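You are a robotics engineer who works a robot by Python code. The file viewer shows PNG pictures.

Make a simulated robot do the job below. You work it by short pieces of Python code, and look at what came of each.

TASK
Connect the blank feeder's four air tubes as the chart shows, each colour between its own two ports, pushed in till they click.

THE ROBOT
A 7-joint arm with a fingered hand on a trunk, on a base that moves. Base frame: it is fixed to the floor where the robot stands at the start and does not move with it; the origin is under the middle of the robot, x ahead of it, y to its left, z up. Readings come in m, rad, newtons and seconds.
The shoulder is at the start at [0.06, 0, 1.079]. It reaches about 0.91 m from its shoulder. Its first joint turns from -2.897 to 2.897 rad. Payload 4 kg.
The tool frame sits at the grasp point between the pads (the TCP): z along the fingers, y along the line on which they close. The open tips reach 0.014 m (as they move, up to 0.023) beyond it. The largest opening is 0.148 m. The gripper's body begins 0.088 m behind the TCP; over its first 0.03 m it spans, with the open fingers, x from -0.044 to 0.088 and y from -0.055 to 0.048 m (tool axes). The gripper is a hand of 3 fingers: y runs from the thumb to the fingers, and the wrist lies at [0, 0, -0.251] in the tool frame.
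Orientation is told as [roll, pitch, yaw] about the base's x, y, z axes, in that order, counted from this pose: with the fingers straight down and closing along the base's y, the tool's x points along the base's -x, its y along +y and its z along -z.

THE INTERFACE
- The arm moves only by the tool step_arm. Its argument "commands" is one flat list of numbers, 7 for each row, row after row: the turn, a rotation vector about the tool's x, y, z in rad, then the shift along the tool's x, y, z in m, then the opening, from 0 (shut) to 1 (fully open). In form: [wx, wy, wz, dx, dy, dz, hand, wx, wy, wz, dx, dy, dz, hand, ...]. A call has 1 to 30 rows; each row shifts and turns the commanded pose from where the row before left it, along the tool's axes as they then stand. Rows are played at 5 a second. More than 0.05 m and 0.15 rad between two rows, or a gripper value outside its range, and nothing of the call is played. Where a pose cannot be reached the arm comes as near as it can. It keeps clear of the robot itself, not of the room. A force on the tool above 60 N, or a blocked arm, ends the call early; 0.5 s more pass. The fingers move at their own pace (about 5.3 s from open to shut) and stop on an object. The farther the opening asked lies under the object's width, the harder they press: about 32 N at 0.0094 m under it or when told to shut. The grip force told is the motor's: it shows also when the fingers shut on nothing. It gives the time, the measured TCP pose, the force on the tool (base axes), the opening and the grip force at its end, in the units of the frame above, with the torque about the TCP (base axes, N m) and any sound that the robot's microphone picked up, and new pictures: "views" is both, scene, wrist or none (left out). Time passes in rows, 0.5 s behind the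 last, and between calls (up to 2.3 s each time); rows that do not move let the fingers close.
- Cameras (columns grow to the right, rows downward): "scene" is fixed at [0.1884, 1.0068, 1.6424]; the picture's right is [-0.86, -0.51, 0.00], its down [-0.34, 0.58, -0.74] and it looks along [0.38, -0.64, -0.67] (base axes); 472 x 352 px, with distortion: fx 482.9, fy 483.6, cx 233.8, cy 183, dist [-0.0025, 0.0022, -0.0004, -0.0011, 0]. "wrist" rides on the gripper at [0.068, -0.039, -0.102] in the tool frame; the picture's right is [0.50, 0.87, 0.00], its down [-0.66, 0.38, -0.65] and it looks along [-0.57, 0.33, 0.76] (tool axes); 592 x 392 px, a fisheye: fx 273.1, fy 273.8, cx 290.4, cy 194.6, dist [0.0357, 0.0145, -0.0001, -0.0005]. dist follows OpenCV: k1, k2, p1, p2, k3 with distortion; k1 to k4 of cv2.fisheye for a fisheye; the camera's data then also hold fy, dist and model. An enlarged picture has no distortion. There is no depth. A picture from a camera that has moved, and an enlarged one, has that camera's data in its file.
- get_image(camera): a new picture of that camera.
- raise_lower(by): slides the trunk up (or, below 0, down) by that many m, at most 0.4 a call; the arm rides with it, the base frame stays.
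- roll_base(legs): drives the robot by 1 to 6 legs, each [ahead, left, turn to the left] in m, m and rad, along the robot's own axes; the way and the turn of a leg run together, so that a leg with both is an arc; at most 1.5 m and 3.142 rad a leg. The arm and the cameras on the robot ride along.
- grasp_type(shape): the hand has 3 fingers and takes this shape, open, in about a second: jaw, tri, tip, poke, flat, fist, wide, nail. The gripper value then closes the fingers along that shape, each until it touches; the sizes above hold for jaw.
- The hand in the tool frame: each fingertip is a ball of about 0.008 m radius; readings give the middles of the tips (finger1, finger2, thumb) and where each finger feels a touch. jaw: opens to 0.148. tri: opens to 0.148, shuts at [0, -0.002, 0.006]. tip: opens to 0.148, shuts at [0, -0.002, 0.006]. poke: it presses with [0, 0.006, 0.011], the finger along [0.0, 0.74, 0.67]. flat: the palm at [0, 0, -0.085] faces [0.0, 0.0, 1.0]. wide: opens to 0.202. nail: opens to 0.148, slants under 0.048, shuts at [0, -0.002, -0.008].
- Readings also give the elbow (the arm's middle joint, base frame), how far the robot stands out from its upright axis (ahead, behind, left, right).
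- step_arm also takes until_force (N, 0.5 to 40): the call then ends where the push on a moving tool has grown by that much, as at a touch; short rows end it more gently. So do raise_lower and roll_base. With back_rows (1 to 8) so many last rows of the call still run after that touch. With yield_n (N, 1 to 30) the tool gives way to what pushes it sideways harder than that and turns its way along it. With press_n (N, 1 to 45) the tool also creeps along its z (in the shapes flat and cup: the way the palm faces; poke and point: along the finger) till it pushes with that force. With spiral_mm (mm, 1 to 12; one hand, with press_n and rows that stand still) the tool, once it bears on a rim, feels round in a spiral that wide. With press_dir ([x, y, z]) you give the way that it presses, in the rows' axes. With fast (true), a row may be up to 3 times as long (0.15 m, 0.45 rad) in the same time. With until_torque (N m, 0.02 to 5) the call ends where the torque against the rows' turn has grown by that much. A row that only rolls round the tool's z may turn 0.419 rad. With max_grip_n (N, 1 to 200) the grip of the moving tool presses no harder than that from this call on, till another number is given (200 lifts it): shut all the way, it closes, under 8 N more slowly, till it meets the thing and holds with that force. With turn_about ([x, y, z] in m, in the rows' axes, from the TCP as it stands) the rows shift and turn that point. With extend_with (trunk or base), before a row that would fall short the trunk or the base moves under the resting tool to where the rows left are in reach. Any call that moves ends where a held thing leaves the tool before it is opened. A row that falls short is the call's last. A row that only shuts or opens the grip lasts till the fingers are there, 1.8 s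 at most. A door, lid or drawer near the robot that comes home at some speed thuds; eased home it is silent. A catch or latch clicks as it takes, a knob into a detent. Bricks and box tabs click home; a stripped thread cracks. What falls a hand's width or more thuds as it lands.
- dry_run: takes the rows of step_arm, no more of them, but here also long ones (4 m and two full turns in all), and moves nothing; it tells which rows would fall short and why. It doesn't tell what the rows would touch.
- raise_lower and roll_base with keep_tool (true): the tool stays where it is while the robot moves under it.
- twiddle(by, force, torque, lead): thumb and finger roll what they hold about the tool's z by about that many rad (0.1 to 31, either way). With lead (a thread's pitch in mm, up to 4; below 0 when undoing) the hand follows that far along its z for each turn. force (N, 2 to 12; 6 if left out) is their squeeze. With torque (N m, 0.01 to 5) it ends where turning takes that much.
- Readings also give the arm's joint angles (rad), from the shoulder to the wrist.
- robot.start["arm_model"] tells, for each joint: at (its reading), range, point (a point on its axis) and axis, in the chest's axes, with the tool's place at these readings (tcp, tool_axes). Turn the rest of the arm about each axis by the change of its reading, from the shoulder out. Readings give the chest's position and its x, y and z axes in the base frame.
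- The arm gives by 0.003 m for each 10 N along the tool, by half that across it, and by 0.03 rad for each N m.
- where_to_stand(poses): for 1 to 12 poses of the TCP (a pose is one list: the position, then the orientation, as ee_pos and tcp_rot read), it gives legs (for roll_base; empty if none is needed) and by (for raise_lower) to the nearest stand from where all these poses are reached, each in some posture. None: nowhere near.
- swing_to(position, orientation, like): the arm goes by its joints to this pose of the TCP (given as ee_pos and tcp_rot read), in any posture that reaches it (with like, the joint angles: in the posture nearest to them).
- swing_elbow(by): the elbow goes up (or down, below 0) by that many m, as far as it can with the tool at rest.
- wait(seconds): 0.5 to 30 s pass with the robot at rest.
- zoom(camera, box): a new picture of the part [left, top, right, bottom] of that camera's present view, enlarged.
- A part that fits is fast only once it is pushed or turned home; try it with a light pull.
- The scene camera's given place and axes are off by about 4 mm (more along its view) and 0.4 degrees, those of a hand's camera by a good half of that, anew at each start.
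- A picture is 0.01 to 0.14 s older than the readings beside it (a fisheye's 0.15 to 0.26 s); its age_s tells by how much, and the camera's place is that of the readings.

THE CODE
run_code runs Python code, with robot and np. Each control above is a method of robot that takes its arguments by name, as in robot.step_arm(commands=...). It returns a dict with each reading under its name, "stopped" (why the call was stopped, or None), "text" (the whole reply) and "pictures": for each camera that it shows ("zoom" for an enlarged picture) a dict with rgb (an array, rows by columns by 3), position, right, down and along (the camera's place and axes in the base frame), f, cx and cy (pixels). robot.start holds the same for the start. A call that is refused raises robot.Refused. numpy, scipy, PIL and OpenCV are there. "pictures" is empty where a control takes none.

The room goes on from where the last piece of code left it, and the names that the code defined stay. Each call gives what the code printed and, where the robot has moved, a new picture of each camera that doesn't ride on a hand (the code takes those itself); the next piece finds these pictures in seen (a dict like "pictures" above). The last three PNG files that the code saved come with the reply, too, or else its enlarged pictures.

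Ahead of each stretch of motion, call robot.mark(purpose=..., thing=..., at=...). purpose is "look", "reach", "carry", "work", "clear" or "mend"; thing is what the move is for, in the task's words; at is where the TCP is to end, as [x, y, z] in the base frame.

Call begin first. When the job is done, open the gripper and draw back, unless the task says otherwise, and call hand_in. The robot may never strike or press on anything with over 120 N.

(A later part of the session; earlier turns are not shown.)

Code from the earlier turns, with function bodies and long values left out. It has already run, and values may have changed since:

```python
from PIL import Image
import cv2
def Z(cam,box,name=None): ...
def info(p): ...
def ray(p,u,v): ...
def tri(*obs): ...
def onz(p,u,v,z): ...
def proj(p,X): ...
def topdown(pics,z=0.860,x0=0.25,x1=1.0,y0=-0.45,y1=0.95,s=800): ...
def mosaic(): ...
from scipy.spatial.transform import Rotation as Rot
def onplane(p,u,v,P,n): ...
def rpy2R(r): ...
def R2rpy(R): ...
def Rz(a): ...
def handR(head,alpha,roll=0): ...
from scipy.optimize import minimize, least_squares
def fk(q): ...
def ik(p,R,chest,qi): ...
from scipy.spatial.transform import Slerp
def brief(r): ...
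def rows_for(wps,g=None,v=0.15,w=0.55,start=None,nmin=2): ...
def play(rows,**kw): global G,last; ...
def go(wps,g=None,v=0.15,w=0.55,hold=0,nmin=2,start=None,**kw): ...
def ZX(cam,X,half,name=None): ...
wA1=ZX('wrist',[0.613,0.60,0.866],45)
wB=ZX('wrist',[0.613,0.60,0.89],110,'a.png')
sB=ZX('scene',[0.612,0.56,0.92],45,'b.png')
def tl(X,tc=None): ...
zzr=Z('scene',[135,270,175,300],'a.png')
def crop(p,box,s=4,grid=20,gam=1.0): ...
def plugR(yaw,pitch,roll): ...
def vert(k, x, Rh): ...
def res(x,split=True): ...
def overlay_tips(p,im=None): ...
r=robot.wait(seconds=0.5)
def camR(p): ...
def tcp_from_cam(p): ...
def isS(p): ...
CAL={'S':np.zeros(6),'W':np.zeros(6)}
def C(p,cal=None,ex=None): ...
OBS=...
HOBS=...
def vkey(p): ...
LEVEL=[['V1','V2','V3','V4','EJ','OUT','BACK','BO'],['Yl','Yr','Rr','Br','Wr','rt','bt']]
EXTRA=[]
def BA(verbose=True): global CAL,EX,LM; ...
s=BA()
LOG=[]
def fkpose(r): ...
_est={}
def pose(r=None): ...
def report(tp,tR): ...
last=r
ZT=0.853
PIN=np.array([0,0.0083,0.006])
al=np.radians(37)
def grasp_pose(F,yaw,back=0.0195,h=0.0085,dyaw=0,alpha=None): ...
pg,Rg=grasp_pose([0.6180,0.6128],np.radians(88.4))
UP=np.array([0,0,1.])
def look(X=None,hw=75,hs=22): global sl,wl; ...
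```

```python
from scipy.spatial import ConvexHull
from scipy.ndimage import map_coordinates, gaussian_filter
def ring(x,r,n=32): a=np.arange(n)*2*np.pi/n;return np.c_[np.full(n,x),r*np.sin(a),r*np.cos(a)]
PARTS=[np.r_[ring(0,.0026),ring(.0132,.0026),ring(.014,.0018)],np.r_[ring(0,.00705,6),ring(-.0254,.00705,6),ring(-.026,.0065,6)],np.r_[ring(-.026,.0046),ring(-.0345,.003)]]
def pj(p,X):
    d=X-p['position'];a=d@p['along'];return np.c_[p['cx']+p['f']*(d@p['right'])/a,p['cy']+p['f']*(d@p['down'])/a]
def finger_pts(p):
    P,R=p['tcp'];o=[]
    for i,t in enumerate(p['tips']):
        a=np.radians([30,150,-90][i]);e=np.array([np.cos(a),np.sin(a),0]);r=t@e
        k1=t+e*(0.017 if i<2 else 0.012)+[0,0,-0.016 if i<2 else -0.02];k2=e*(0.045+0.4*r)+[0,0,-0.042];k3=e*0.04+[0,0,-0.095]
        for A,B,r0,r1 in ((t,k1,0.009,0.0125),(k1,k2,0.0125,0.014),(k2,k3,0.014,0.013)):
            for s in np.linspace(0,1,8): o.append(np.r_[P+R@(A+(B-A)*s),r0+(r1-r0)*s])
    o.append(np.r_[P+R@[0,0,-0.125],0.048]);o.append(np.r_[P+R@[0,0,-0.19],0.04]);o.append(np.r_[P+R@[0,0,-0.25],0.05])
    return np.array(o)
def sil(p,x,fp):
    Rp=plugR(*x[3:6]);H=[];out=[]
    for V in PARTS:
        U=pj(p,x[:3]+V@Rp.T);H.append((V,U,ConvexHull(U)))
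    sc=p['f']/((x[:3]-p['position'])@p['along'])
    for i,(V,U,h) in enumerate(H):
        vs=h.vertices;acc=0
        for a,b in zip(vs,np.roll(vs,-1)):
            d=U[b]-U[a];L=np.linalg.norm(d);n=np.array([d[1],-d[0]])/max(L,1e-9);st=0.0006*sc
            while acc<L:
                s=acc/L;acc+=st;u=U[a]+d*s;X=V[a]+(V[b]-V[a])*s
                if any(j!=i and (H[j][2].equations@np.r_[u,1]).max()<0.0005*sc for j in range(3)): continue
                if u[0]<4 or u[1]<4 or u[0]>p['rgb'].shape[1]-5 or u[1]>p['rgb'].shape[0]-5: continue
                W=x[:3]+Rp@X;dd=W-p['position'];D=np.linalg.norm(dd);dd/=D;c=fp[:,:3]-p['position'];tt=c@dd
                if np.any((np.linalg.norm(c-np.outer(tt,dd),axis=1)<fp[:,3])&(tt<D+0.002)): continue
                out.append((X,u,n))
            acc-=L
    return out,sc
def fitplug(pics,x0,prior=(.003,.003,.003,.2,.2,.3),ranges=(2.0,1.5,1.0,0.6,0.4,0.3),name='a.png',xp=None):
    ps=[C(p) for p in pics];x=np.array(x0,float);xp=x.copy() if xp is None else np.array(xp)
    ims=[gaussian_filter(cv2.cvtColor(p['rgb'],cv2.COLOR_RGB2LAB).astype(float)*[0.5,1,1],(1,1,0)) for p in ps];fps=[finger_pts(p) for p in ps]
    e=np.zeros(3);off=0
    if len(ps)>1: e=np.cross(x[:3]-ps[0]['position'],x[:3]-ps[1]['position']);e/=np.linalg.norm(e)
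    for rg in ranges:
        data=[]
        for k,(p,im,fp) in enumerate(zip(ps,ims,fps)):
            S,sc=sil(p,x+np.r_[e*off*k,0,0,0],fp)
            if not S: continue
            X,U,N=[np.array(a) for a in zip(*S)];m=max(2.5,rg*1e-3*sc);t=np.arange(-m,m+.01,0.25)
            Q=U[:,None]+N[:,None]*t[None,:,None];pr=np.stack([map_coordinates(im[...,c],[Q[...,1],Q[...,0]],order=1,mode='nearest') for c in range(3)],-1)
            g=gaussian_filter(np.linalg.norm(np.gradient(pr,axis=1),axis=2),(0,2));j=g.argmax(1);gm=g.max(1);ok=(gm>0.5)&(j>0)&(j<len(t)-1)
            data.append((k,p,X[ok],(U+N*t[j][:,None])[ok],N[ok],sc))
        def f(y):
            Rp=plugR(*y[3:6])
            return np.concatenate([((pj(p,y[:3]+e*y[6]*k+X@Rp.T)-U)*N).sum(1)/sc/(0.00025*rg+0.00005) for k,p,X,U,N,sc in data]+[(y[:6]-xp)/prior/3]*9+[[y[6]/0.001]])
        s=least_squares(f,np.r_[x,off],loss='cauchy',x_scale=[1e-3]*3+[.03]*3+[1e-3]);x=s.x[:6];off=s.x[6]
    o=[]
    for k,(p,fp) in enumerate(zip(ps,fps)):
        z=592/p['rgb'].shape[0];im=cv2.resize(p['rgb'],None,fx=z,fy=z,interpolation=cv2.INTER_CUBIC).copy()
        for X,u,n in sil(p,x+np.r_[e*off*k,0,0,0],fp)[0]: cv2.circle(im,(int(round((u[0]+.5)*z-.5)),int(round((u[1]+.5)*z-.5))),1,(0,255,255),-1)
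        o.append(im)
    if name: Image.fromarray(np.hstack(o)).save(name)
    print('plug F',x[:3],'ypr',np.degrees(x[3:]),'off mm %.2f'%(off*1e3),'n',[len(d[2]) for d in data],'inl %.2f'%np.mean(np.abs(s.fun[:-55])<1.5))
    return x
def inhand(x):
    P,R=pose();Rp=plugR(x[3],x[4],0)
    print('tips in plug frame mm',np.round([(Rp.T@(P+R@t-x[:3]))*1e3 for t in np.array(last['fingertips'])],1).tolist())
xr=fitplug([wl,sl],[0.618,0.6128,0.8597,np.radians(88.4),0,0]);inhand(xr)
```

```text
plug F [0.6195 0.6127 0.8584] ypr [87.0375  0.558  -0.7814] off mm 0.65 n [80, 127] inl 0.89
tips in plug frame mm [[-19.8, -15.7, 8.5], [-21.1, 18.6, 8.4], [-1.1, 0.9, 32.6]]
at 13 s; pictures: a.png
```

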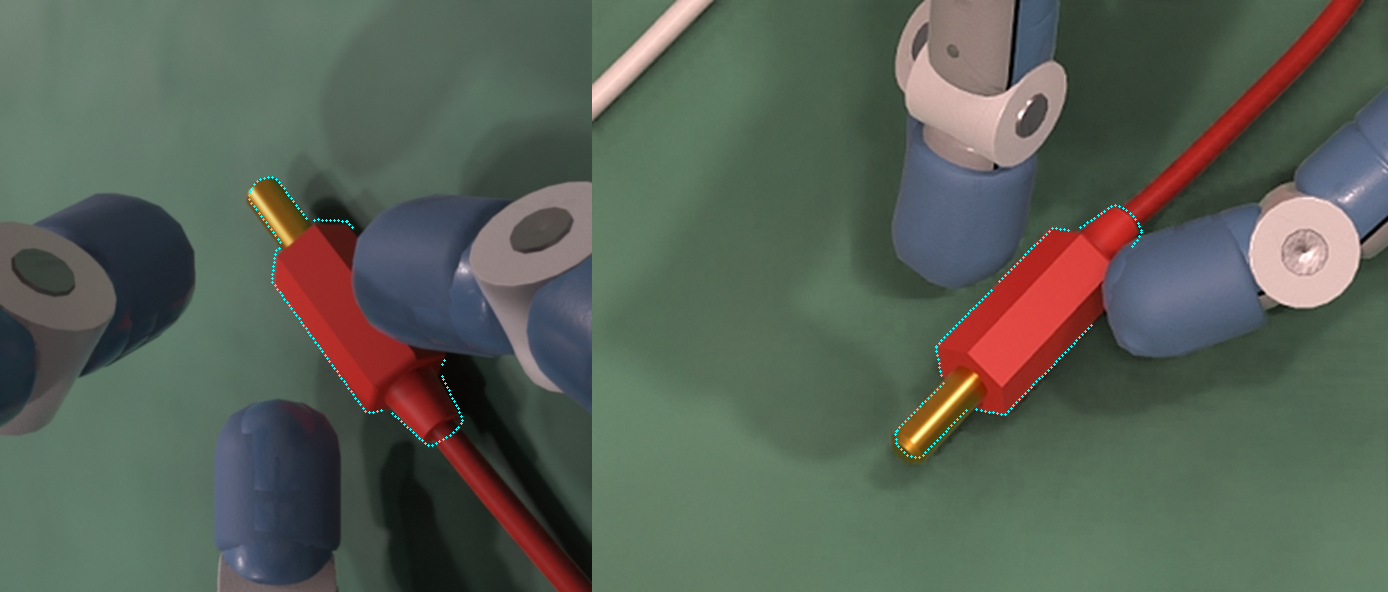

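```python
PARTS=[np.r_[ring(0,.0025),ring(.0133,.0025),ring(.014,.0018)],np.r_[ring(0,.00693,6),ring(-.0245,.00693,6),ring(-.025,.0064,6)],np.r_[ring(-.025,.0044),ring(-.033,.0029)]]
pg,Rg=grasp_pose([0.6193,0.6127],np.radians(87.3),back=0.020)
go([(pg+0.003*UP,Rg),(pg-0.004*UP,Rg)],v=0.006,until_force=2.5);report(pg,Rg);print(last['text'])
look();xr=fitplug([wl,sl],xr);inhand(xr)
```

```text
{'t': 15.2, 'stopped': "stopped in row 10: the force on the tool changed by as much as was asked; the commanded pose now lies on the row's line, as far along as the tool got", 'ee_pos': [0.6183, 0.5928, 0.8696], 'tcp_rot': [-0.922, -0.001, 3.094], 'wrist_force': [-0.3, 1.6, 2.2], 'moment': [-0.01, 0.03, 0.01], 'grip_width': 0.0262, 'finger_force': 0.0, 'fingertips': [[0.018, 0.0103, 0.0055], [-0.0168, 0.0105, 0.0047], [0.001, -0.0205, 0.0064]], 'joint angles': [-0.087, 0.827, -0.021, 1.778, -1.84, -0.981, -2.482]}
{'touch': [[0.0219, 0.0168, 0.0108], [-0.0196, 0.0173, 0.0107], None], "joints allow a turn about the tool's z of": [5.411, -0.524], 'stopped in row 10': "the force on the tool changed by as much as was asked; the commanded pose now lies on the row's line, as far along as the tool got"}
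err mm [ 0.6475 -0.0731 -1.6862] deg [-0.2045  0.0725  0.056 ] | ee-cam [-1.0725 -0.0783 -0.6801] fk-cam [-2.1316  0.1144 -1.036 ]
t: 15.2
ee_pos: [0.6183, 0.5928, 0.8696]
tcp_rot: [-0.922, -0.001, 3.094]
wrist_force: [-0.3, 1.6, 2.2]
moment: [-0.01, 0.03, 0.01]
grip_width: 0.0262
finger_force: 0.0
shape: jaw
fingertips: [[0.018, 0.0103, 0.0055], [-0.0168, 0.0105, 0.0047], [0.001, -0.0205, 0.0064]]
touch: [[0.0219, 0.0168, 0.0108], [-0.0196, 0.0173, 0.0107], -]
joint angles: [-0.087, 0.827, -0.021, 1.778, -1.84, -0.981, -2.482]
elbow: [0.412, 0.3848, 1.2815]
joints allow a turn about the tool's z of: [5.411, -0.524]
trunk travel left (down, up): [-0.514, 0.076]
robot x, y, heading: [0.0814, 0.3612, 0.001]
stands out: [0.628, 0.325, 0.338, 0.324]
chest position: [0.0802, 0.3601, 1.0785]
chest axes: [[1.0, 0.0, 0.0], [0.0, 1.0, -0.0001], [0.0, 0.0001, 1.0]]
stopped in row 10: the force on the tool changed by as much as was asked; the commanded pose now lies on the row's line, as far along as the tool got
plug F [0.6201 0.6129 0.8591] ypr [86.7715 -0.0617  2.2416] off mm 1.88 n [125, 98] inl 0.74
tips in plug frame mm [[-21.7, -18.1, -0.6], [-22.9, 16.7, -0.2], [-2.6, -0.9, 23.4]]
at 15 s; pictures: scene, a.png
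```

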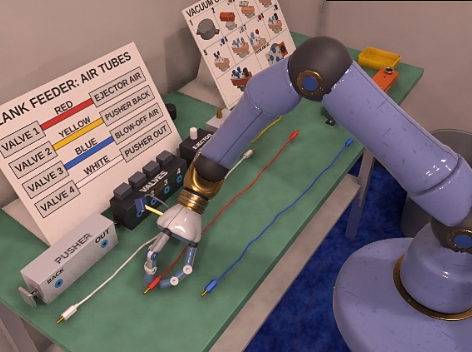

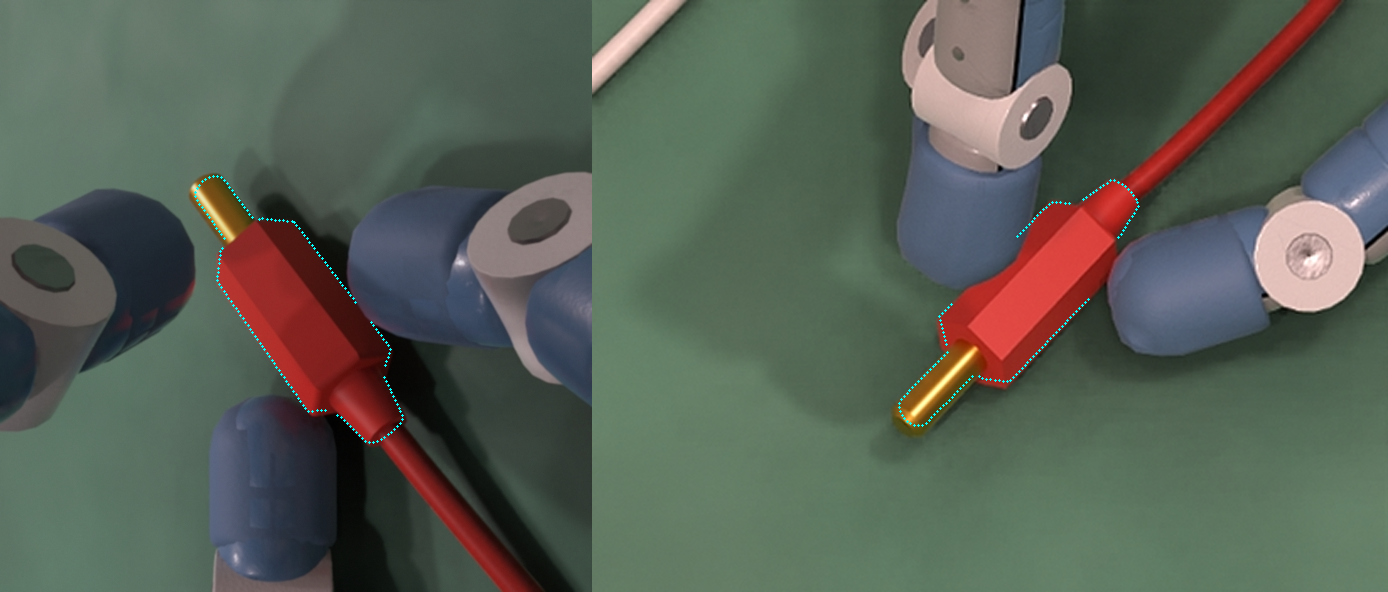

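```python
ZT=0.850
PARTS=[np.r_[ring(0,.0025),ring(.0133,.0025),ring(.014,.0018)],np.r_[ring(0,.00693,6),ring(-.0250,.00693,6),ring(-.0256,.0064,6)],np.r_[ring(-.0256,.0044),ring(-.0336,.0029)]]
def addplug(tag,p,x0,name=None,sig=1.5):
    x=fitplug([p],x0,prior=(.003,.003,.003,.05,.03,.1),ranges=(2.5,2,1.5,1,1,.6,.4,.3),name=name);Rp=plugR(*x[3:6])
    for n,X in (('a',[0.012,0,0]),('b',[-0.030,0,0])):
        u=proj(C(p),x[:3]+Rp@X);OBS.append((tag+n,p,u[0],u[1],sig))
    return x
zzr['tcp']=wB['tcp'];zzr['tips']=wB['tips']
xi=[0.6185,0.6128,0.8595,np.radians(87.3),0,0]
addplug('RL',zzr,xi,'a.png');addplug('RL',wA1,xi,'b.png');addplug('RL',wl,xr,'c.png');addplug('RL',sl,xi)
EXTRA=[lambda lm:[(lm['RLa'][2]-0.857)/0.0007,(lm['RLb'][2]-0.857)/0.0007]]
s=BA();print(list(EX.values()));print({k:LM[k] for k in ('V1','V2','V3','V4','EJ','OUT','RLa','RLb')})
d=LM['RLa']-LM['RLb'];print(np.linalg.norm(d),np.degrees(np.arctan2(d[1],d[0])))
xr=fitplug([wl,sl],np.r_[LM['RLa']-d*12/42,np.radians(87.3),0,0],name='c.png');inhand(xr)
```

```text
plug F [0.6141 0.6166 0.8669] ypr [87.5005 -0.0147 -1.8094] off mm 0.00 n [131] inl 0.95
plug F [0.6175 0.6126 0.861 ] ypr [87.9353  3.1226 -5.5148] off mm 0.00 n [142] inl 0.92
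plug F [0.6204 0.6128 0.8597] ypr [86.0156  1.4697  0.2969] off mm 0.00 n [143] inl 0.88
plug F [0.617  0.614  0.8611] ypr [86.9008 -2.5005 -4.6434] off mm 0.00 n [115] inl 0.75
{'S': array([-0.002 , -0.0002, -0.0019, -0.0033, -0.0021, -0.0025]), 'W': array([ 0.0016, -0.0003,  0.0017,  0.0051, -0.0003, -0.0008])} sd [0.0023 0.0022 0.0024 0.002  0.0022 0.0023 0.0003 0.0005 0.0011 0.0019
 0.002  0.0022] [ 0.0414 -0.0098  0.0075  0.0356 -0.0144  0.0081] rms 0.5181438229430421 1.7066214527848549
[array([-0.0002, -0.0001,  0.0001,  0.0004, -0.0007, -0.    ]), array([ 0.0008, -0.0008, -0.0003,  0.001 ,  0.0008,  0.0006]), array([-0.0003,  0.0002,  0.0008,  0.    , -0.0002, -0.0001]), array([-0.    ,  0.0006,  0.0003, -0.0005, -0.0001, -0.0004])]
{'V1': array([0.748 , 0.4789, 0.8799]), 'V2': array([0.7448, 0.4335, 0.8799]), 'V3': array([0.7421, 0.3873, 0.8799]), 'V4': array([0.7392, 0.3415, 0.8799]), 'EJ': array([0.7325, 0.2313, 0.8799]), 'OUT': array([0.755 , 0.5846, 0.8799]), 'RLa': array([0.619 , 0.6264, 0.8578]), 'RLb': array([0.6174, 0.5833, 0.8576])}
0.043055675131075104 87.81930744498514
plug F [0.6195 0.6139 0.8577] ypr [86.6741 -0.164   3.1779] off mm 0.79 n [135, 115] inl 0.68
tips in plug frame mm [[-22.7, -18.8, 0.8], [-23.8, 16.0, 1.1], [-3.6, -1.6, 24.8]]
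at 15 s; pictures: a.png, b.png, c.png
```

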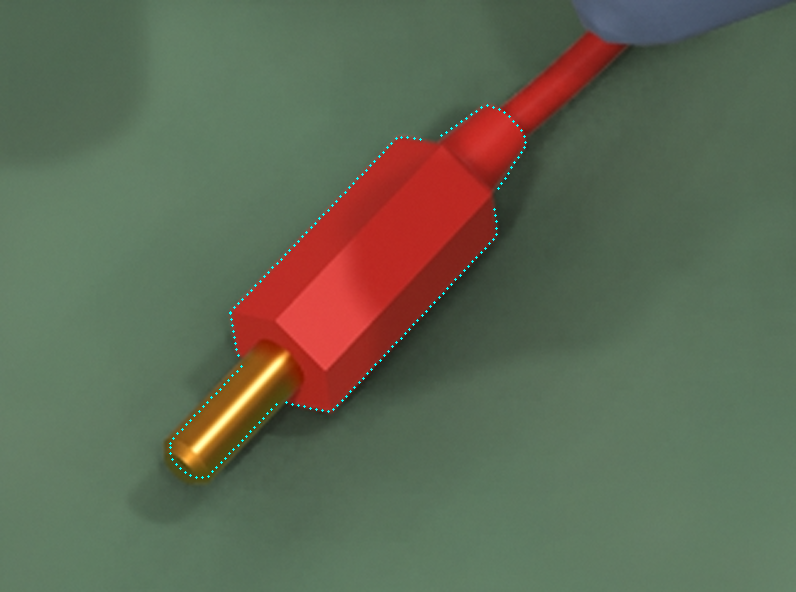

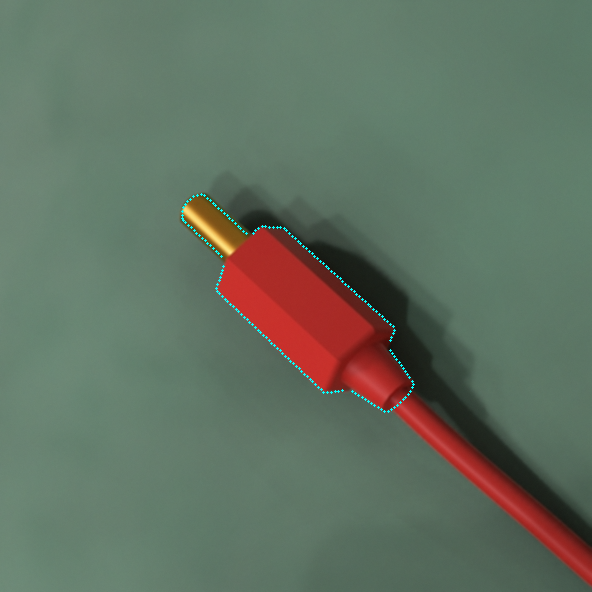

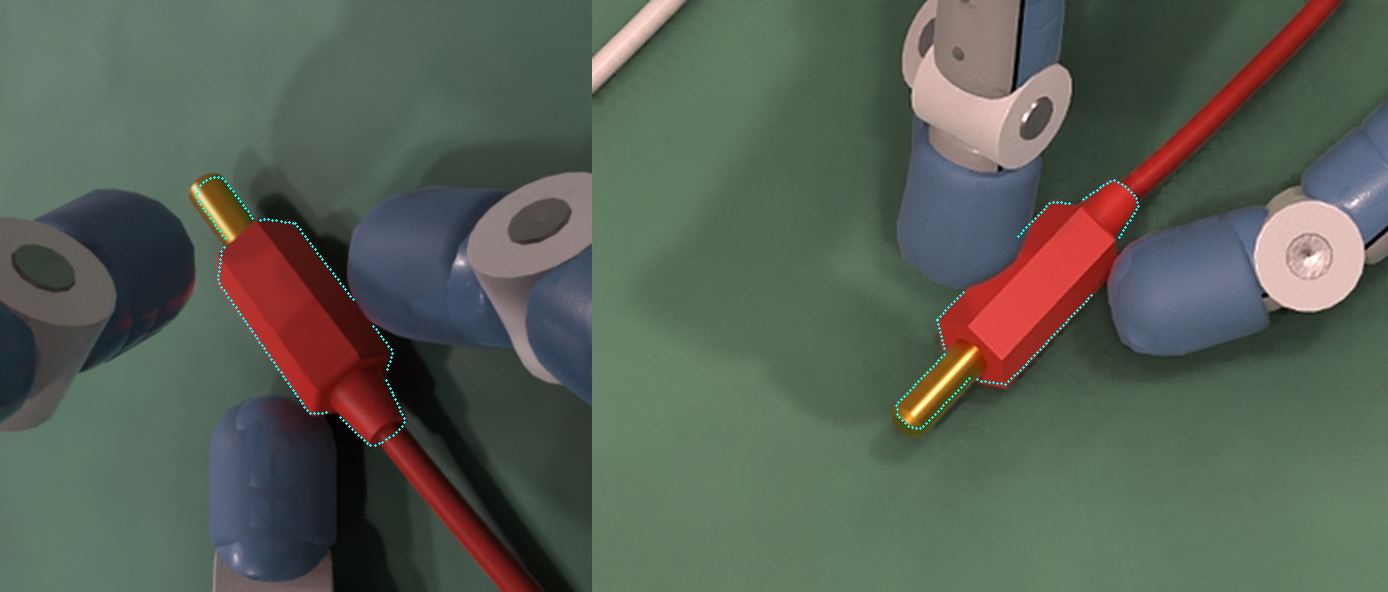

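```python
PARTS=[np.r_[ring(0,.0027),ring(.0140,.0027),ring(.0148,.0019)],np.r_[ring(0,.00705,6),ring(-.0254,.00705,6),ring(-.026,.0065,6)],np.r_[ring(-.026,.0045),ring(-.034,.003)]]
import inspect
def feat(rgb):
    a=rgb.astype(float)+6;s=a.sum(-1,keepdims=True);c=a/s
    return gaussian_filter(np.dstack([(c[...,0]-c[...,1])*200,(c[...,2]*2-c[...,0]-c[...,1])*110,np.log(s[...,0])*14]),(0.8,0.8,0))
def fitplug(pics,x0,prior=(.003,.003,.003,.2,.2,.3),ranges=(2.0,1.5,1.0,1.0,0.6,0.6,0.4,0.3),name='a.png',xp=None):
    ps=[C(p) for p in pics];x=np.array(x0,float);xp=x.copy() if xp is None else np.array(xp)
    ims=[feat(p['rgb']) for p in ps];fps=[finger_pts(p) for p in ps]
    e=np.zeros(3);off=0
    if len(ps)>1: e=np.cross(x[:3]-ps[0]['position'],x[:3]-ps[1]['position']);e/=np.linalg.norm(e)
    for rg in ranges:
        data=[]
        for k,(p,im,fp) in enumerate(zip(ps,ims,fps)):
            S,sc=sil(p,x+np.r_[e*off*k,0,0,0],fp)
            if not S: continue
            X,U,N=[np.array(a) for a in zip(*S)];m=max(2.5,rg*1e-3*sc);t=np.arange(-m,m+.01,0.25)
            Q=U[:,None]+N[:,None]*t[None,:,None];pr=np.stack([map_coordinates(im[...,c],[Q[...,1],Q[...,0]],order=1,mode='nearest') for c in range(3)],-1)
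            g=gaussian_filter(np.linalg.norm(np.gradient(pr,axis=1),axis=2),(0,2));j=g.argmax(1);gm=g.max(1);ok=(gm>0.6)&(j>0)&(j<len(t)-1)
            data.append((k,p,X[ok],(U+N*t[j][:,None])[ok],N[ok],sc))
        def f(y):
            Rp=plugR(*y[3:6])
            return np.concatenate([((pj(p,y[:3]+e*y[6]*k+X@Rp.T)-U)*N).sum(1)/sc/(0.0004*rg+0.00008) for k,p,X,U,N,sc in data]+[(y[:6]-xp)/prior/3]*9+[[y[6]/0.001]])
        s=least_squares(f,np.r_[x,off],loss='cauchy',x_scale=[1e-3]*3+[.03]*3+[1e-3]);x=s.x[:6];off=s.x[6]
    o=[]
    for k,(p,fp) in enumerate(zip(ps,fps)):
        z=592/p['rgb'].shape[0];im=cv2.resize(p['rgb'],(int(p['rgb'].shape[1]*z),592),interpolation=cv2.INTER_CUBIC).copy()
        for X,u,n in sil(p,x+np.r_[e*off*k,0,0,0],fp)[0]: cv2.circle(im,(int(round((u[0]+.5)*z-.5)),int(round((u[1]+.5)*z-.5))),1,(0,255,255),-1)
        o.append(im)
    if name: Image.fromarray(np.hstack(o)).save(name)
    global OFF,INL;OFF=e*off;INL=np.sum(np.abs(s.fun[:-55])<1.5)
    if name: print('plug F',x[:3],'ypr',np.degrees(x[3:]),'off mm %.2f'%(off*1e3),'n',[len(d[2]) for d in data],'inl %.2f'%np.mean(np.abs(s.fun[:-55])<1.5))
    return x
P,R=pose()
go([(P+[-0.0008,0.0015,0],R)],g=0.06,hold=5)
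look();xr=fitplug([wl,sl],xr);inhand(xr)
```

```text
{'t': 18.5, 'stopped': None, 'ee_pos': [0.6167, 0.5951, 0.8713], 'tcp_rot': [-0.924, 0.001, 3.095], 'wrist_force': [1.2, 0.7, 5.6], 'moment': [0.01, -0.06, 0.02], 'grip_width': 0.0088, 'finger_force': 0.1, 'fingertips': [[0.0119, 0.006, 0.006], [-0.0106, 0.0072, 0.0074], [-0.0003, -0.0128, 0.0057]], 'joint angles': [-0.089, 0.822, -0.019, 1.782, -1.836, -0.979, -2.482]}
{'mean force': [1.2, 0.33, 5.51], 'touch': [[0.0065, 0.008, 0.0084], [-0.0046, 0.0087, 0.0079], None], "joints allow a turn about the tool's z of": [5.411, -0.524]}
plug F [0.6207 0.6161 0.8567] ypr [88.1202  0.2681 11.1683] off mm 0.17 n [93, 112] inl 0.99
tips in plug frame mm [[-21.1, -10.5, 6.4], [-20.4, 12.0, 4.6], [-9.8, 1.5, 21.5]]
at 19 s; pictures: scene, a.png
```

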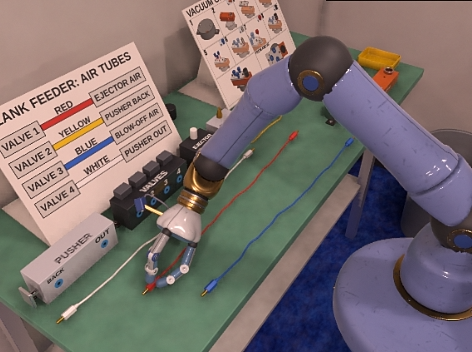

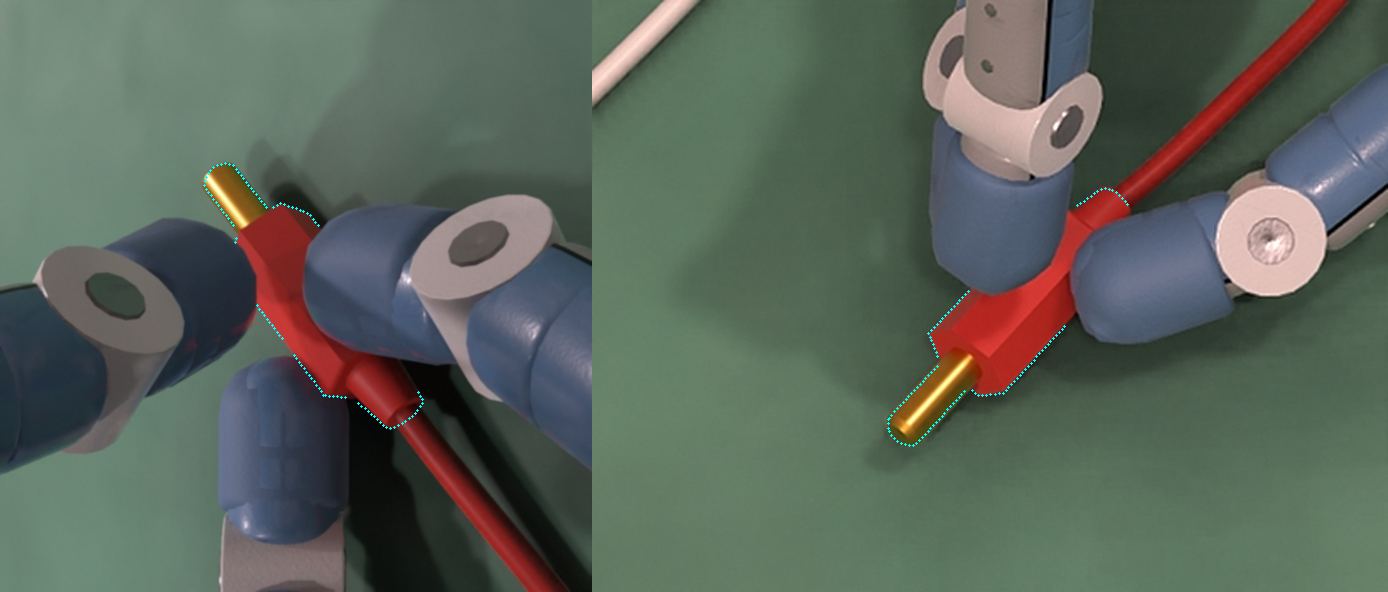

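```python
robot.mark(purpose='mend',thing='red tube, left plug',at=(pose()[0]-0.004*UP).tolist())
P,R=pose();print(P)
rows=[np.r_[np.zeros(6),0.105]]+rows_for([(P+[0.0005,0.0005,-0.006],R)],g=0.105,v=0.005)
play(rows[:3]);play(rows[3:],until_force=2.0)
print(pose()[0]);look();xr=fitplug([wl,sl],xr);inhand(xr)
```

```text
[0.6185 0.594  0.8714]
{'t': 20.3, 'stopped': None, 'ee_pos': [0.6175, 0.5934, 0.8696], 'tcp_rot': [-0.923, -0.001, 3.094], 'wrist_force': [-1.4, 0.4, 3.1], 'moment': [-0.05, 0.0, 0.0], 'grip_width': 0.0158, 'finger_force': 0.1, 'fingertips': [[0.0125, 0.0096, 0.0053], [-0.0151, 0.0076, 0.0059], [-0.0005, -0.0149, 0.006]], 'joint angles': [-0.089, 0.826, -0.019, 1.78, -1.836, -0.977, -2.484]}
{'touch': [[0.0108, 0.0129, 0.0094], [-0.0078, 0.0096, 0.0068], None], "joints allow a turn about the tool's z of": [5.411, -0.524]}
{'t': 21.6, 'stopped': "stopped in row 3: the force on the tool changed by as much as was asked; the commanded pose now lies on the row's line, as far along as the tool got", 'ee_pos': [0.6179, 0.5945, 0.8685], 'tcp_rot': [-0.923, -0.003, 3.094], 'wrist_force': [-0.4, 0.2, 2.8], 'moment': [0.01, -0.01, 0.04], 'grip_width': 0.0153, 'finger_force': 0.2, 'fingertips': [[0.0138, 0.0072, 0.0059], [-0.0138, 0.0076, 0.0055], [-0.0005, -0.0149, 0.006]], 'joint angles': [-0.089, 0.827, -0.019, 1.78, -1.836, -0.977, -2.484]}
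{'touch': [[0.0117, 0.0109, 0.0089], [-0.0103, 0.0106, 0.0089], None], "joints allow a turn about the tool's z of": [5.411, -0.524], 'stopped in row 3': "the force on the tool changed by as much as was asked; the commanded pose now lies on the row's line, as far along as the tool got"}
[0.618  0.5944 0.8693]
plug F [0.6194 0.6159 0.8576] ypr [86.3678 -0.0444 14.2967] off mm 0.30 n [106, 119] inl 0.98
tips in plug frame mm [[-21.0, -13.8, 2.3], [-22.0, 13.8, 2.3], [-7.8, 0.7, 19.9]]
at 22 s; pictures: scene, a.png
```

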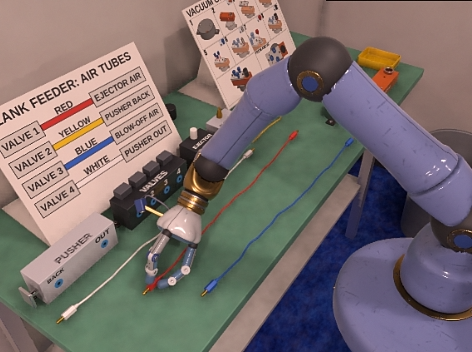

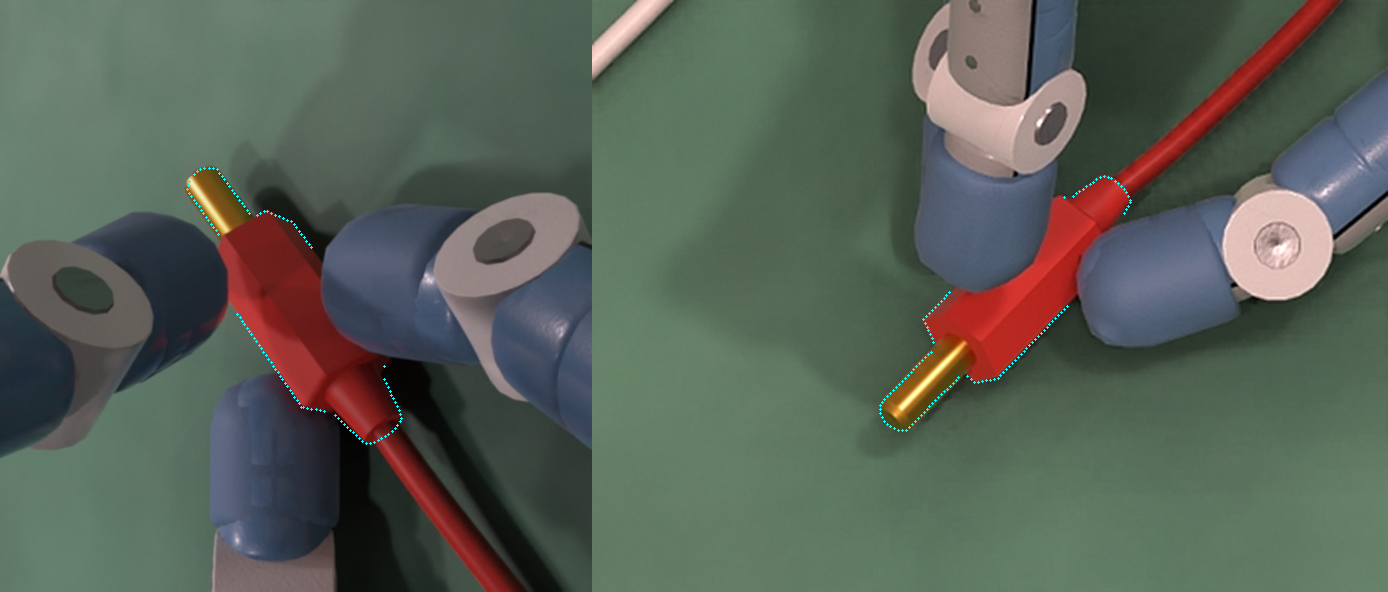

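```python
robot.mark(purpose='reach',thing='red tube, left plug',at=pose()[0].tolist())
play([np.r_[np.zeros(6),0.0]]*3)
print(pose()[0]);look();xr=fitplug([wl,sl],xr);inhand(xr)
```

```text
{'t': 23.8, 'stopped': 'stopped in row 3: the held thing left the tool; the commanded pose is now the measured one', 'ee_pos': [0.6184, 0.5943, 0.8685], 'tcp_rot': [-0.923, -0.001, 3.094], 'wrist_force': [0.4, 0.0, 1.7], 'moment': [0.02, -0.02, -0.04], 'grip_width': 0.0061, 'finger_force': 9.0, 'fingertips': [[0.0121, 0.0011, 0.0051], [-0.01, 0.0041, 0.0054], [-0.0002, -0.0048, 0.004]], 'joint angles': [-0.089, 0.827, -0.019, 1.78, -1.836, -0.977, -2.484]}
{'mean force': [-0.34, 0.12, 3.25], 'touch': [[0.0068, 0.0026, 0.0088], [-0.0045, 0.0053, 0.0055], [0.0013, -0.0011, 0.0061]], "joints allow a turn about the tool's z of": [5.411, -0.524], 'stopped in row 3': 'the held thing left the tool; the commanded pose is now the measured one'}
[0.6186 0.5941 0.8693]
plug F [0.62   0.615  0.8577] ypr [87.7919 -0.0857 27.4606] off mm 0.14 n [75, 103] inl 0.98
tips in plug frame mm [[-17.6, -11.5, 7.6], [-19.0, 10.6, 5.0], [-14.8, 0.8, 13.0]]
at 24 s; pictures: scene, a.png
```

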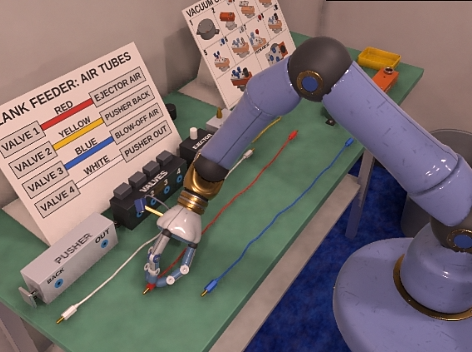

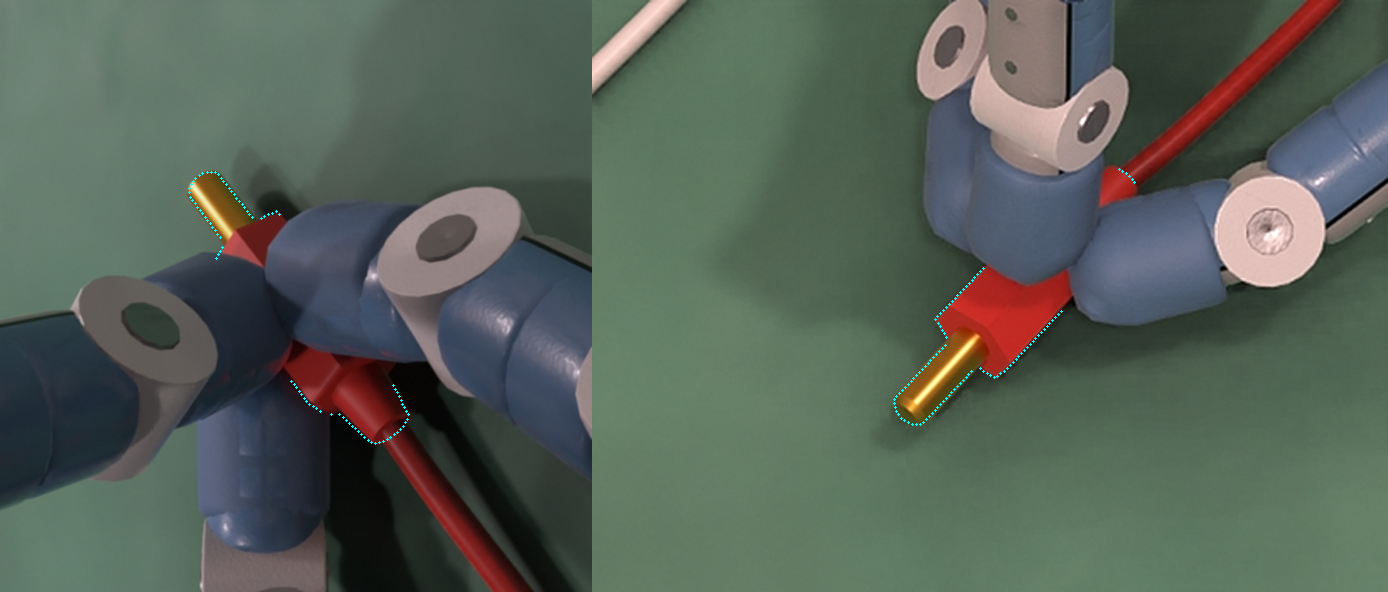

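```python
robot.mark(purpose='mend',thing='red tube, left plug',at=pose()[0].tolist())
play([np.r_[np.zeros(6),0.12]]*2)
print(pose()[0]);look();xr=fitplug([wl,sl],xr,name='b.png');inhand(xr)
play([np.r_[np.zeros(6),0.06]]*2)
print(pose()[0]);look();xr=fitplug([wl,sl],xr);inhand(xr)
```

```text
{'t': 25.3, 'stopped': None, 'ee_pos': [0.6184, 0.5944, 0.8683], 'tcp_rot': [-0.923, -0.001, 3.094], 'wrist_force': [0.1, 1.0, 0.0], 'moment': [0.0, -0.01, 0.01], 'grip_width': 0.0167, 'finger_force': 0.1, 'fingertips': [[0.015, 0.0074, 0.0068], [-0.0147, 0.0083, 0.0051], [-0.0003, -0.0163, 0.0057]], 'joint angles': [-0.089, 0.827, -0.019, 1.78, -1.836, -0.977, -2.484]}
{'mean force': [-0.04, 0.02, 0.92], "joints allow a turn about the tool's z of": [5.411, -0.524]}
[0.6185 0.5945 0.8683]
plug F [0.6186 0.615  0.8572] ypr [88.741  -0.2962  7.0411] off mm 0.28 n [103, 119] inl 0.97
tips in plug frame mm [[-20.0, -15.4, 1.0], [-21.1, 14.4, 1.3], [-6.2, -0.4, 20.6]]
{'t': 26.4, 'stopped': None, 'ee_pos': [0.6183, 0.5945, 0.8695], 'tcp_rot': [-0.923, -0.001, 3.094], 'wrist_force': [-0.6, -0.2, 0.1], 'moment': [-0.03, -0.01, 0.04], 'grip_width': 0.0118, 'finger_force': 12.1, 'fingertips': [[0.0111, 0.0021, 0.0043], [-0.0112, 0.0023, 0.0042], [-0.0004, -0.0036, 0.0018]], 'joint angles': [-0.089, 0.827, -0.019, 1.778, -1.836, -0.977, -2.484]}
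{'mean force': [0.15, -0.21, -0.06], 'touch': [[0.0055, 0.0033, 0.0082], [-0.0063, 0.0024, 0.0074], None], "joints allow a turn about the tool's z of": [5.411, -0.524]}
[0.6184 0.5945 0.8687]
plug F [0.6193 0.6161 0.8594] ypr [87.9227  3.7182 10.943 ] off mm 0.30 n [66, 54] inl 0.93
tips in plug frame mm [[-19.2, -11.0, 6.2], [-19.2, 11.3, 6.1], [-17.3, 0.5, 12.2]]
at 27 s; pictures: scene, b.png, a.png
```

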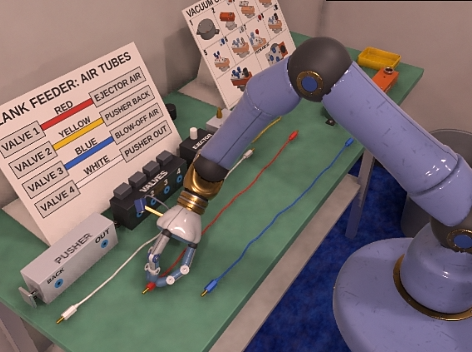

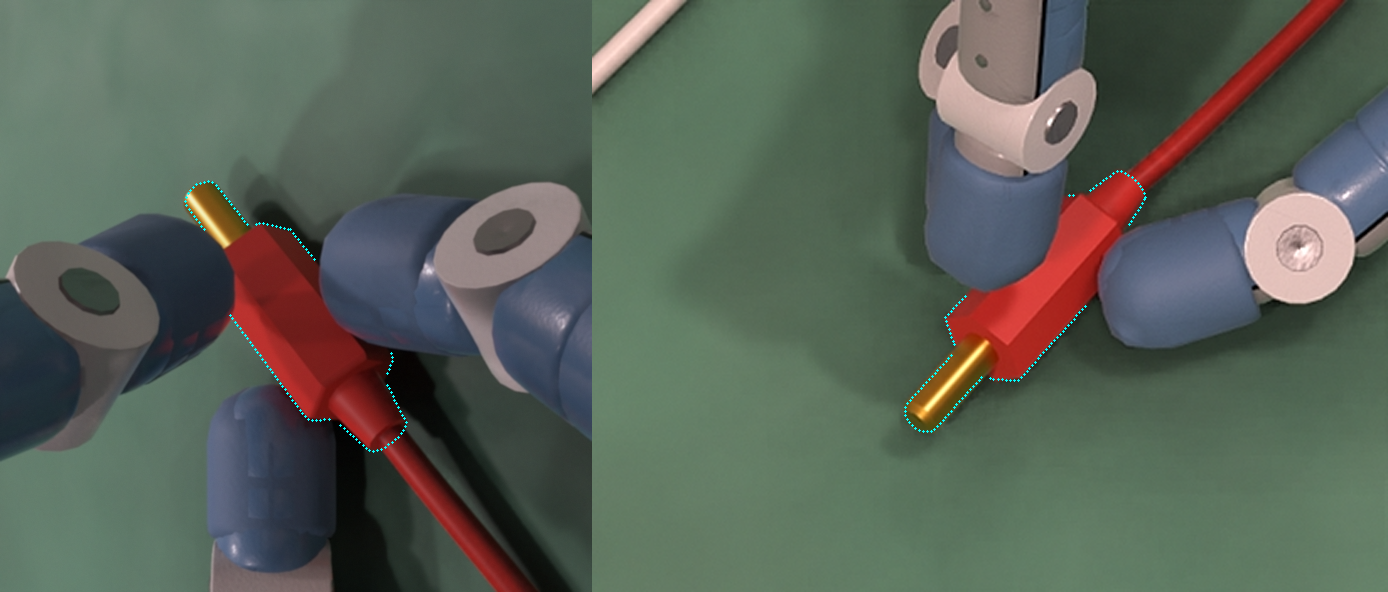

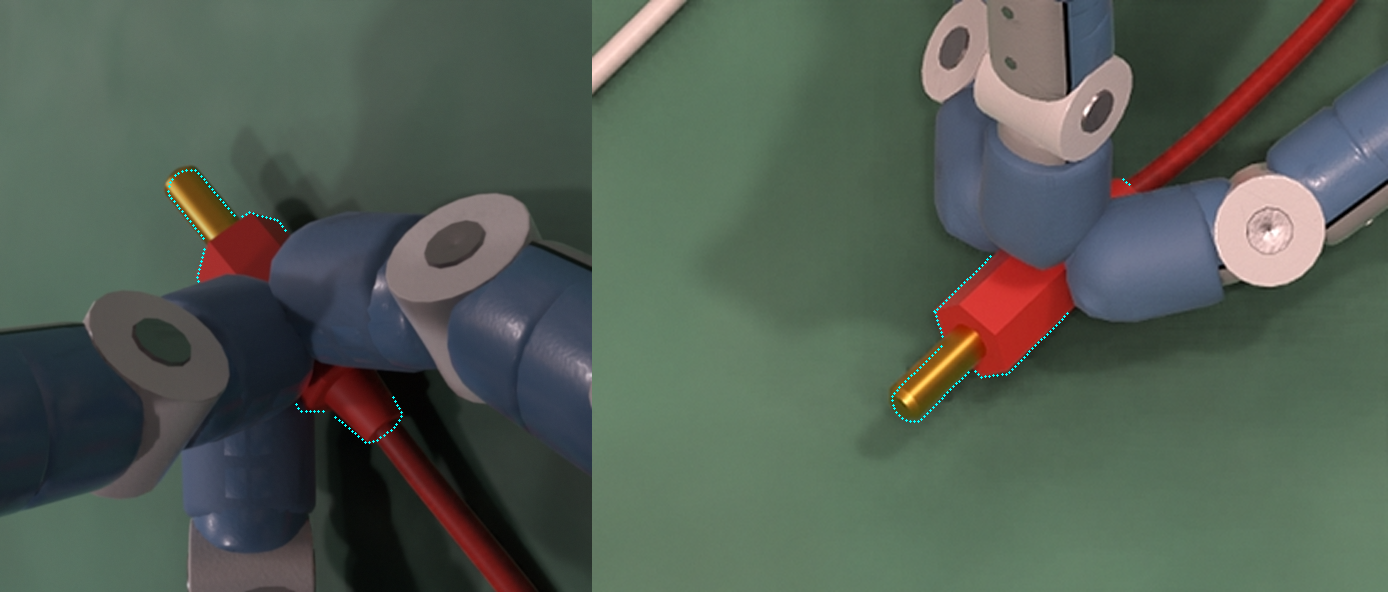

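```python
def plug_in_tool(x):
    P,R=tcp_from_cam(wl);return R.T@(x[:3]-P),R.T@plugR(*x[3:6])
def plug_from_tool(T,tc=None):
    P,R=tc or tcp_from_cam(wl);e=Rot.from_matrix(R@T[1]).as_euler('ZYX');return np.r_[P+R@T[0],e[0],-e[1],e[2]]
TP=plug_in_tool(xr);print(TP[0]*1e3)
robot.mark(purpose='carry',thing='red tube, left plug, to VALVE 1',at=[0.70,0.482,0.895])
P,R=pose();go([(P+[0.001,-0.005,0.015],R)],v=0.03)
look();xr=fitplug([wl,sl],plug_from_tool(TP));inhand(xr);TP=plug_in_tool(xr);print(TP[0]*1e3)
```

```text
[-0.1604 -6.0517 22.5586]
{'t': 27.7, 'stopped': None, 'ee_pos': [0.6189, 0.5898, 0.8835], 'tcp_rot': [-0.923, -0.001, 3.094], 'wrist_force': [0.1, -0.9, -0.6], 'moment': [0.0, 0.02, -0.02], 'grip_width': 0.0119, 'finger_force': 11.2, 'fingertips': [[0.0111, 0.0021, 0.0043], [-0.0112, 0.0023, 0.0042], [0.0001, -0.0056, 0.0009]], 'joint angles': [-0.086, 0.792, -0.028, 1.784, -1.861, -0.995, -2.452]}
{'touch': [[0.0062, 0.0036, 0.0083], [-0.0057, 0.0038, 0.0083], None], "joints allow a turn about the tool's z of": [5.411, -0.524]}
plug F [0.6197 0.6104 0.875 ] ypr [86.7897  5.2066 12.5664] off mm -0.79 n [77, 105] inl 0.99
tips in plug frame mm [[-18.9, -11.5, 6.9], [-19.3, 10.7, 6.8], [-16.3, -0.5, 14.9]]
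[-0.3242 -5.6507 23.6583]
at 28 s; pictures: scene, a.png
```

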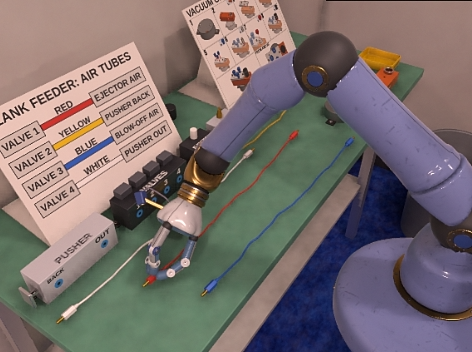

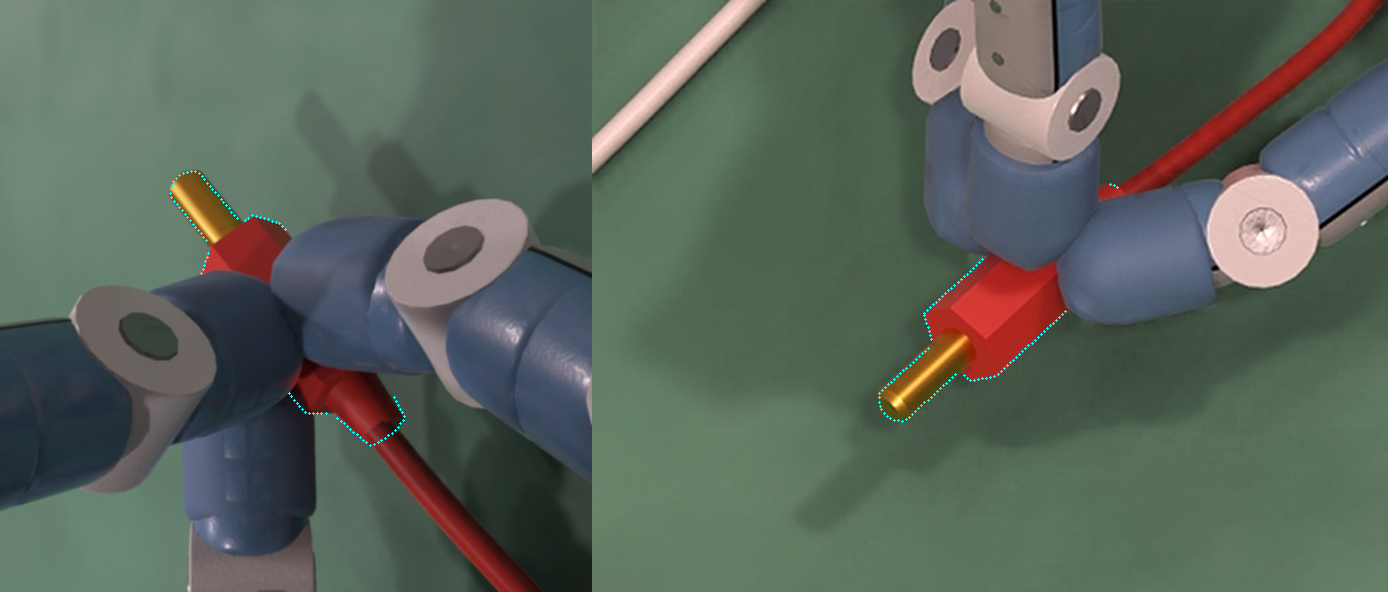

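```python
PORT={k:LM[k].copy() for k in ('V1','V2','V3','V4','EJ','OUT')}
yawT=np.radians(-3.65); nT=np.array([np.cos(yawT),np.sin(yawT),0]); lT=np.array([-nT[1],nT[0],0])
def tool_for(F,T,yaw=None,pitch=0):
    yaw=yawT if yaw is None else yaw
    R=handR(yaw,al);a=R@T[1][:,0];b=plugR(yaw,pitch,0)[:,0];c=np.cross(a,b)
    R=Rot.from_rotvec(c/max(np.linalg.norm(c),1e-9)*np.arctan2(np.linalg.norm(c),a@b)).as_matrix()@R
    return F-R@T[0],R
pt,Rt=tool_for(PORT['V1']-0.027*nT,TP)
P,R=pose()
def mid(Ra,Rb,s): return Slerp([0,1],Rot.from_matrix([Ra,Rb]))([s]).as_matrix()[0]
robot.mark(purpose='carry',thing='red tube, left plug, to VALVE 1',at=pt.tolist())
go([([0.635,0.535,0.905],mid(R,Rt,0.4)),(pt-0.022*nT+0.006*UP+0.004*lT,mid(R,Rt,0.92)),(pt,Rt)],v=0.1,w=0.55);report(pt,Rt)
look(PORT['V1']-0.025*nT,85,26);xr=fitplug([wl,sl],plug_from_tool(TP));inhand(xr);TP=plug_in_tool(xr);print(TP[0]*1e3)
```

```text
{'t': 31.6, 'stopped': None, 'ee_pos': [0.7004, 0.4821, 0.8908], 'tcp_rot': [-0.83, 0.001, 1.518], 'wrist_force': [-0.2, 1.0, -0.1], 'moment': [0.0, -0.02, 0.03], 'grip_width': 0.0119, 'finger_force': 11.0, 'fingertips': [[0.0111, 0.0021, 0.0043], [-0.0112, 0.0023, 0.0042], [0.0001, -0.0056, 0.0009]], 'joint angles': [-0.873, 0.721, -0.642, 2.079, 0.023, -0.293, -2.594]}
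{'touch': [[0.0063, 0.0027, 0.009], [-0.0059, 0.0039, 0.0102], None], "joints allow a turn about the tool's z of": [6.283, -2.443]}
err mm [ 1.0483 -0.3964 -1.24  ] deg [-0.1229 -0.0267  0.1189] | ee-cam [-0.7335  1.5204  0.458 ] fk-cam [-1.6603  2.223   0.0709]
plug F [0.7221 0.4795 0.8794] ypr [-3.0434  1.3612 12.4979] off mm -0.49 n [69, 82] inl 0.83
tips in plug frame mm [[-19.3, -10.6, 7.1], [-19.6, 11.7, 7.0], [-16.5, 0.4, 15.0]]
[ 0.0111 -6.1138 22.8626]
at 32 s; pictures: scene, a.png
```

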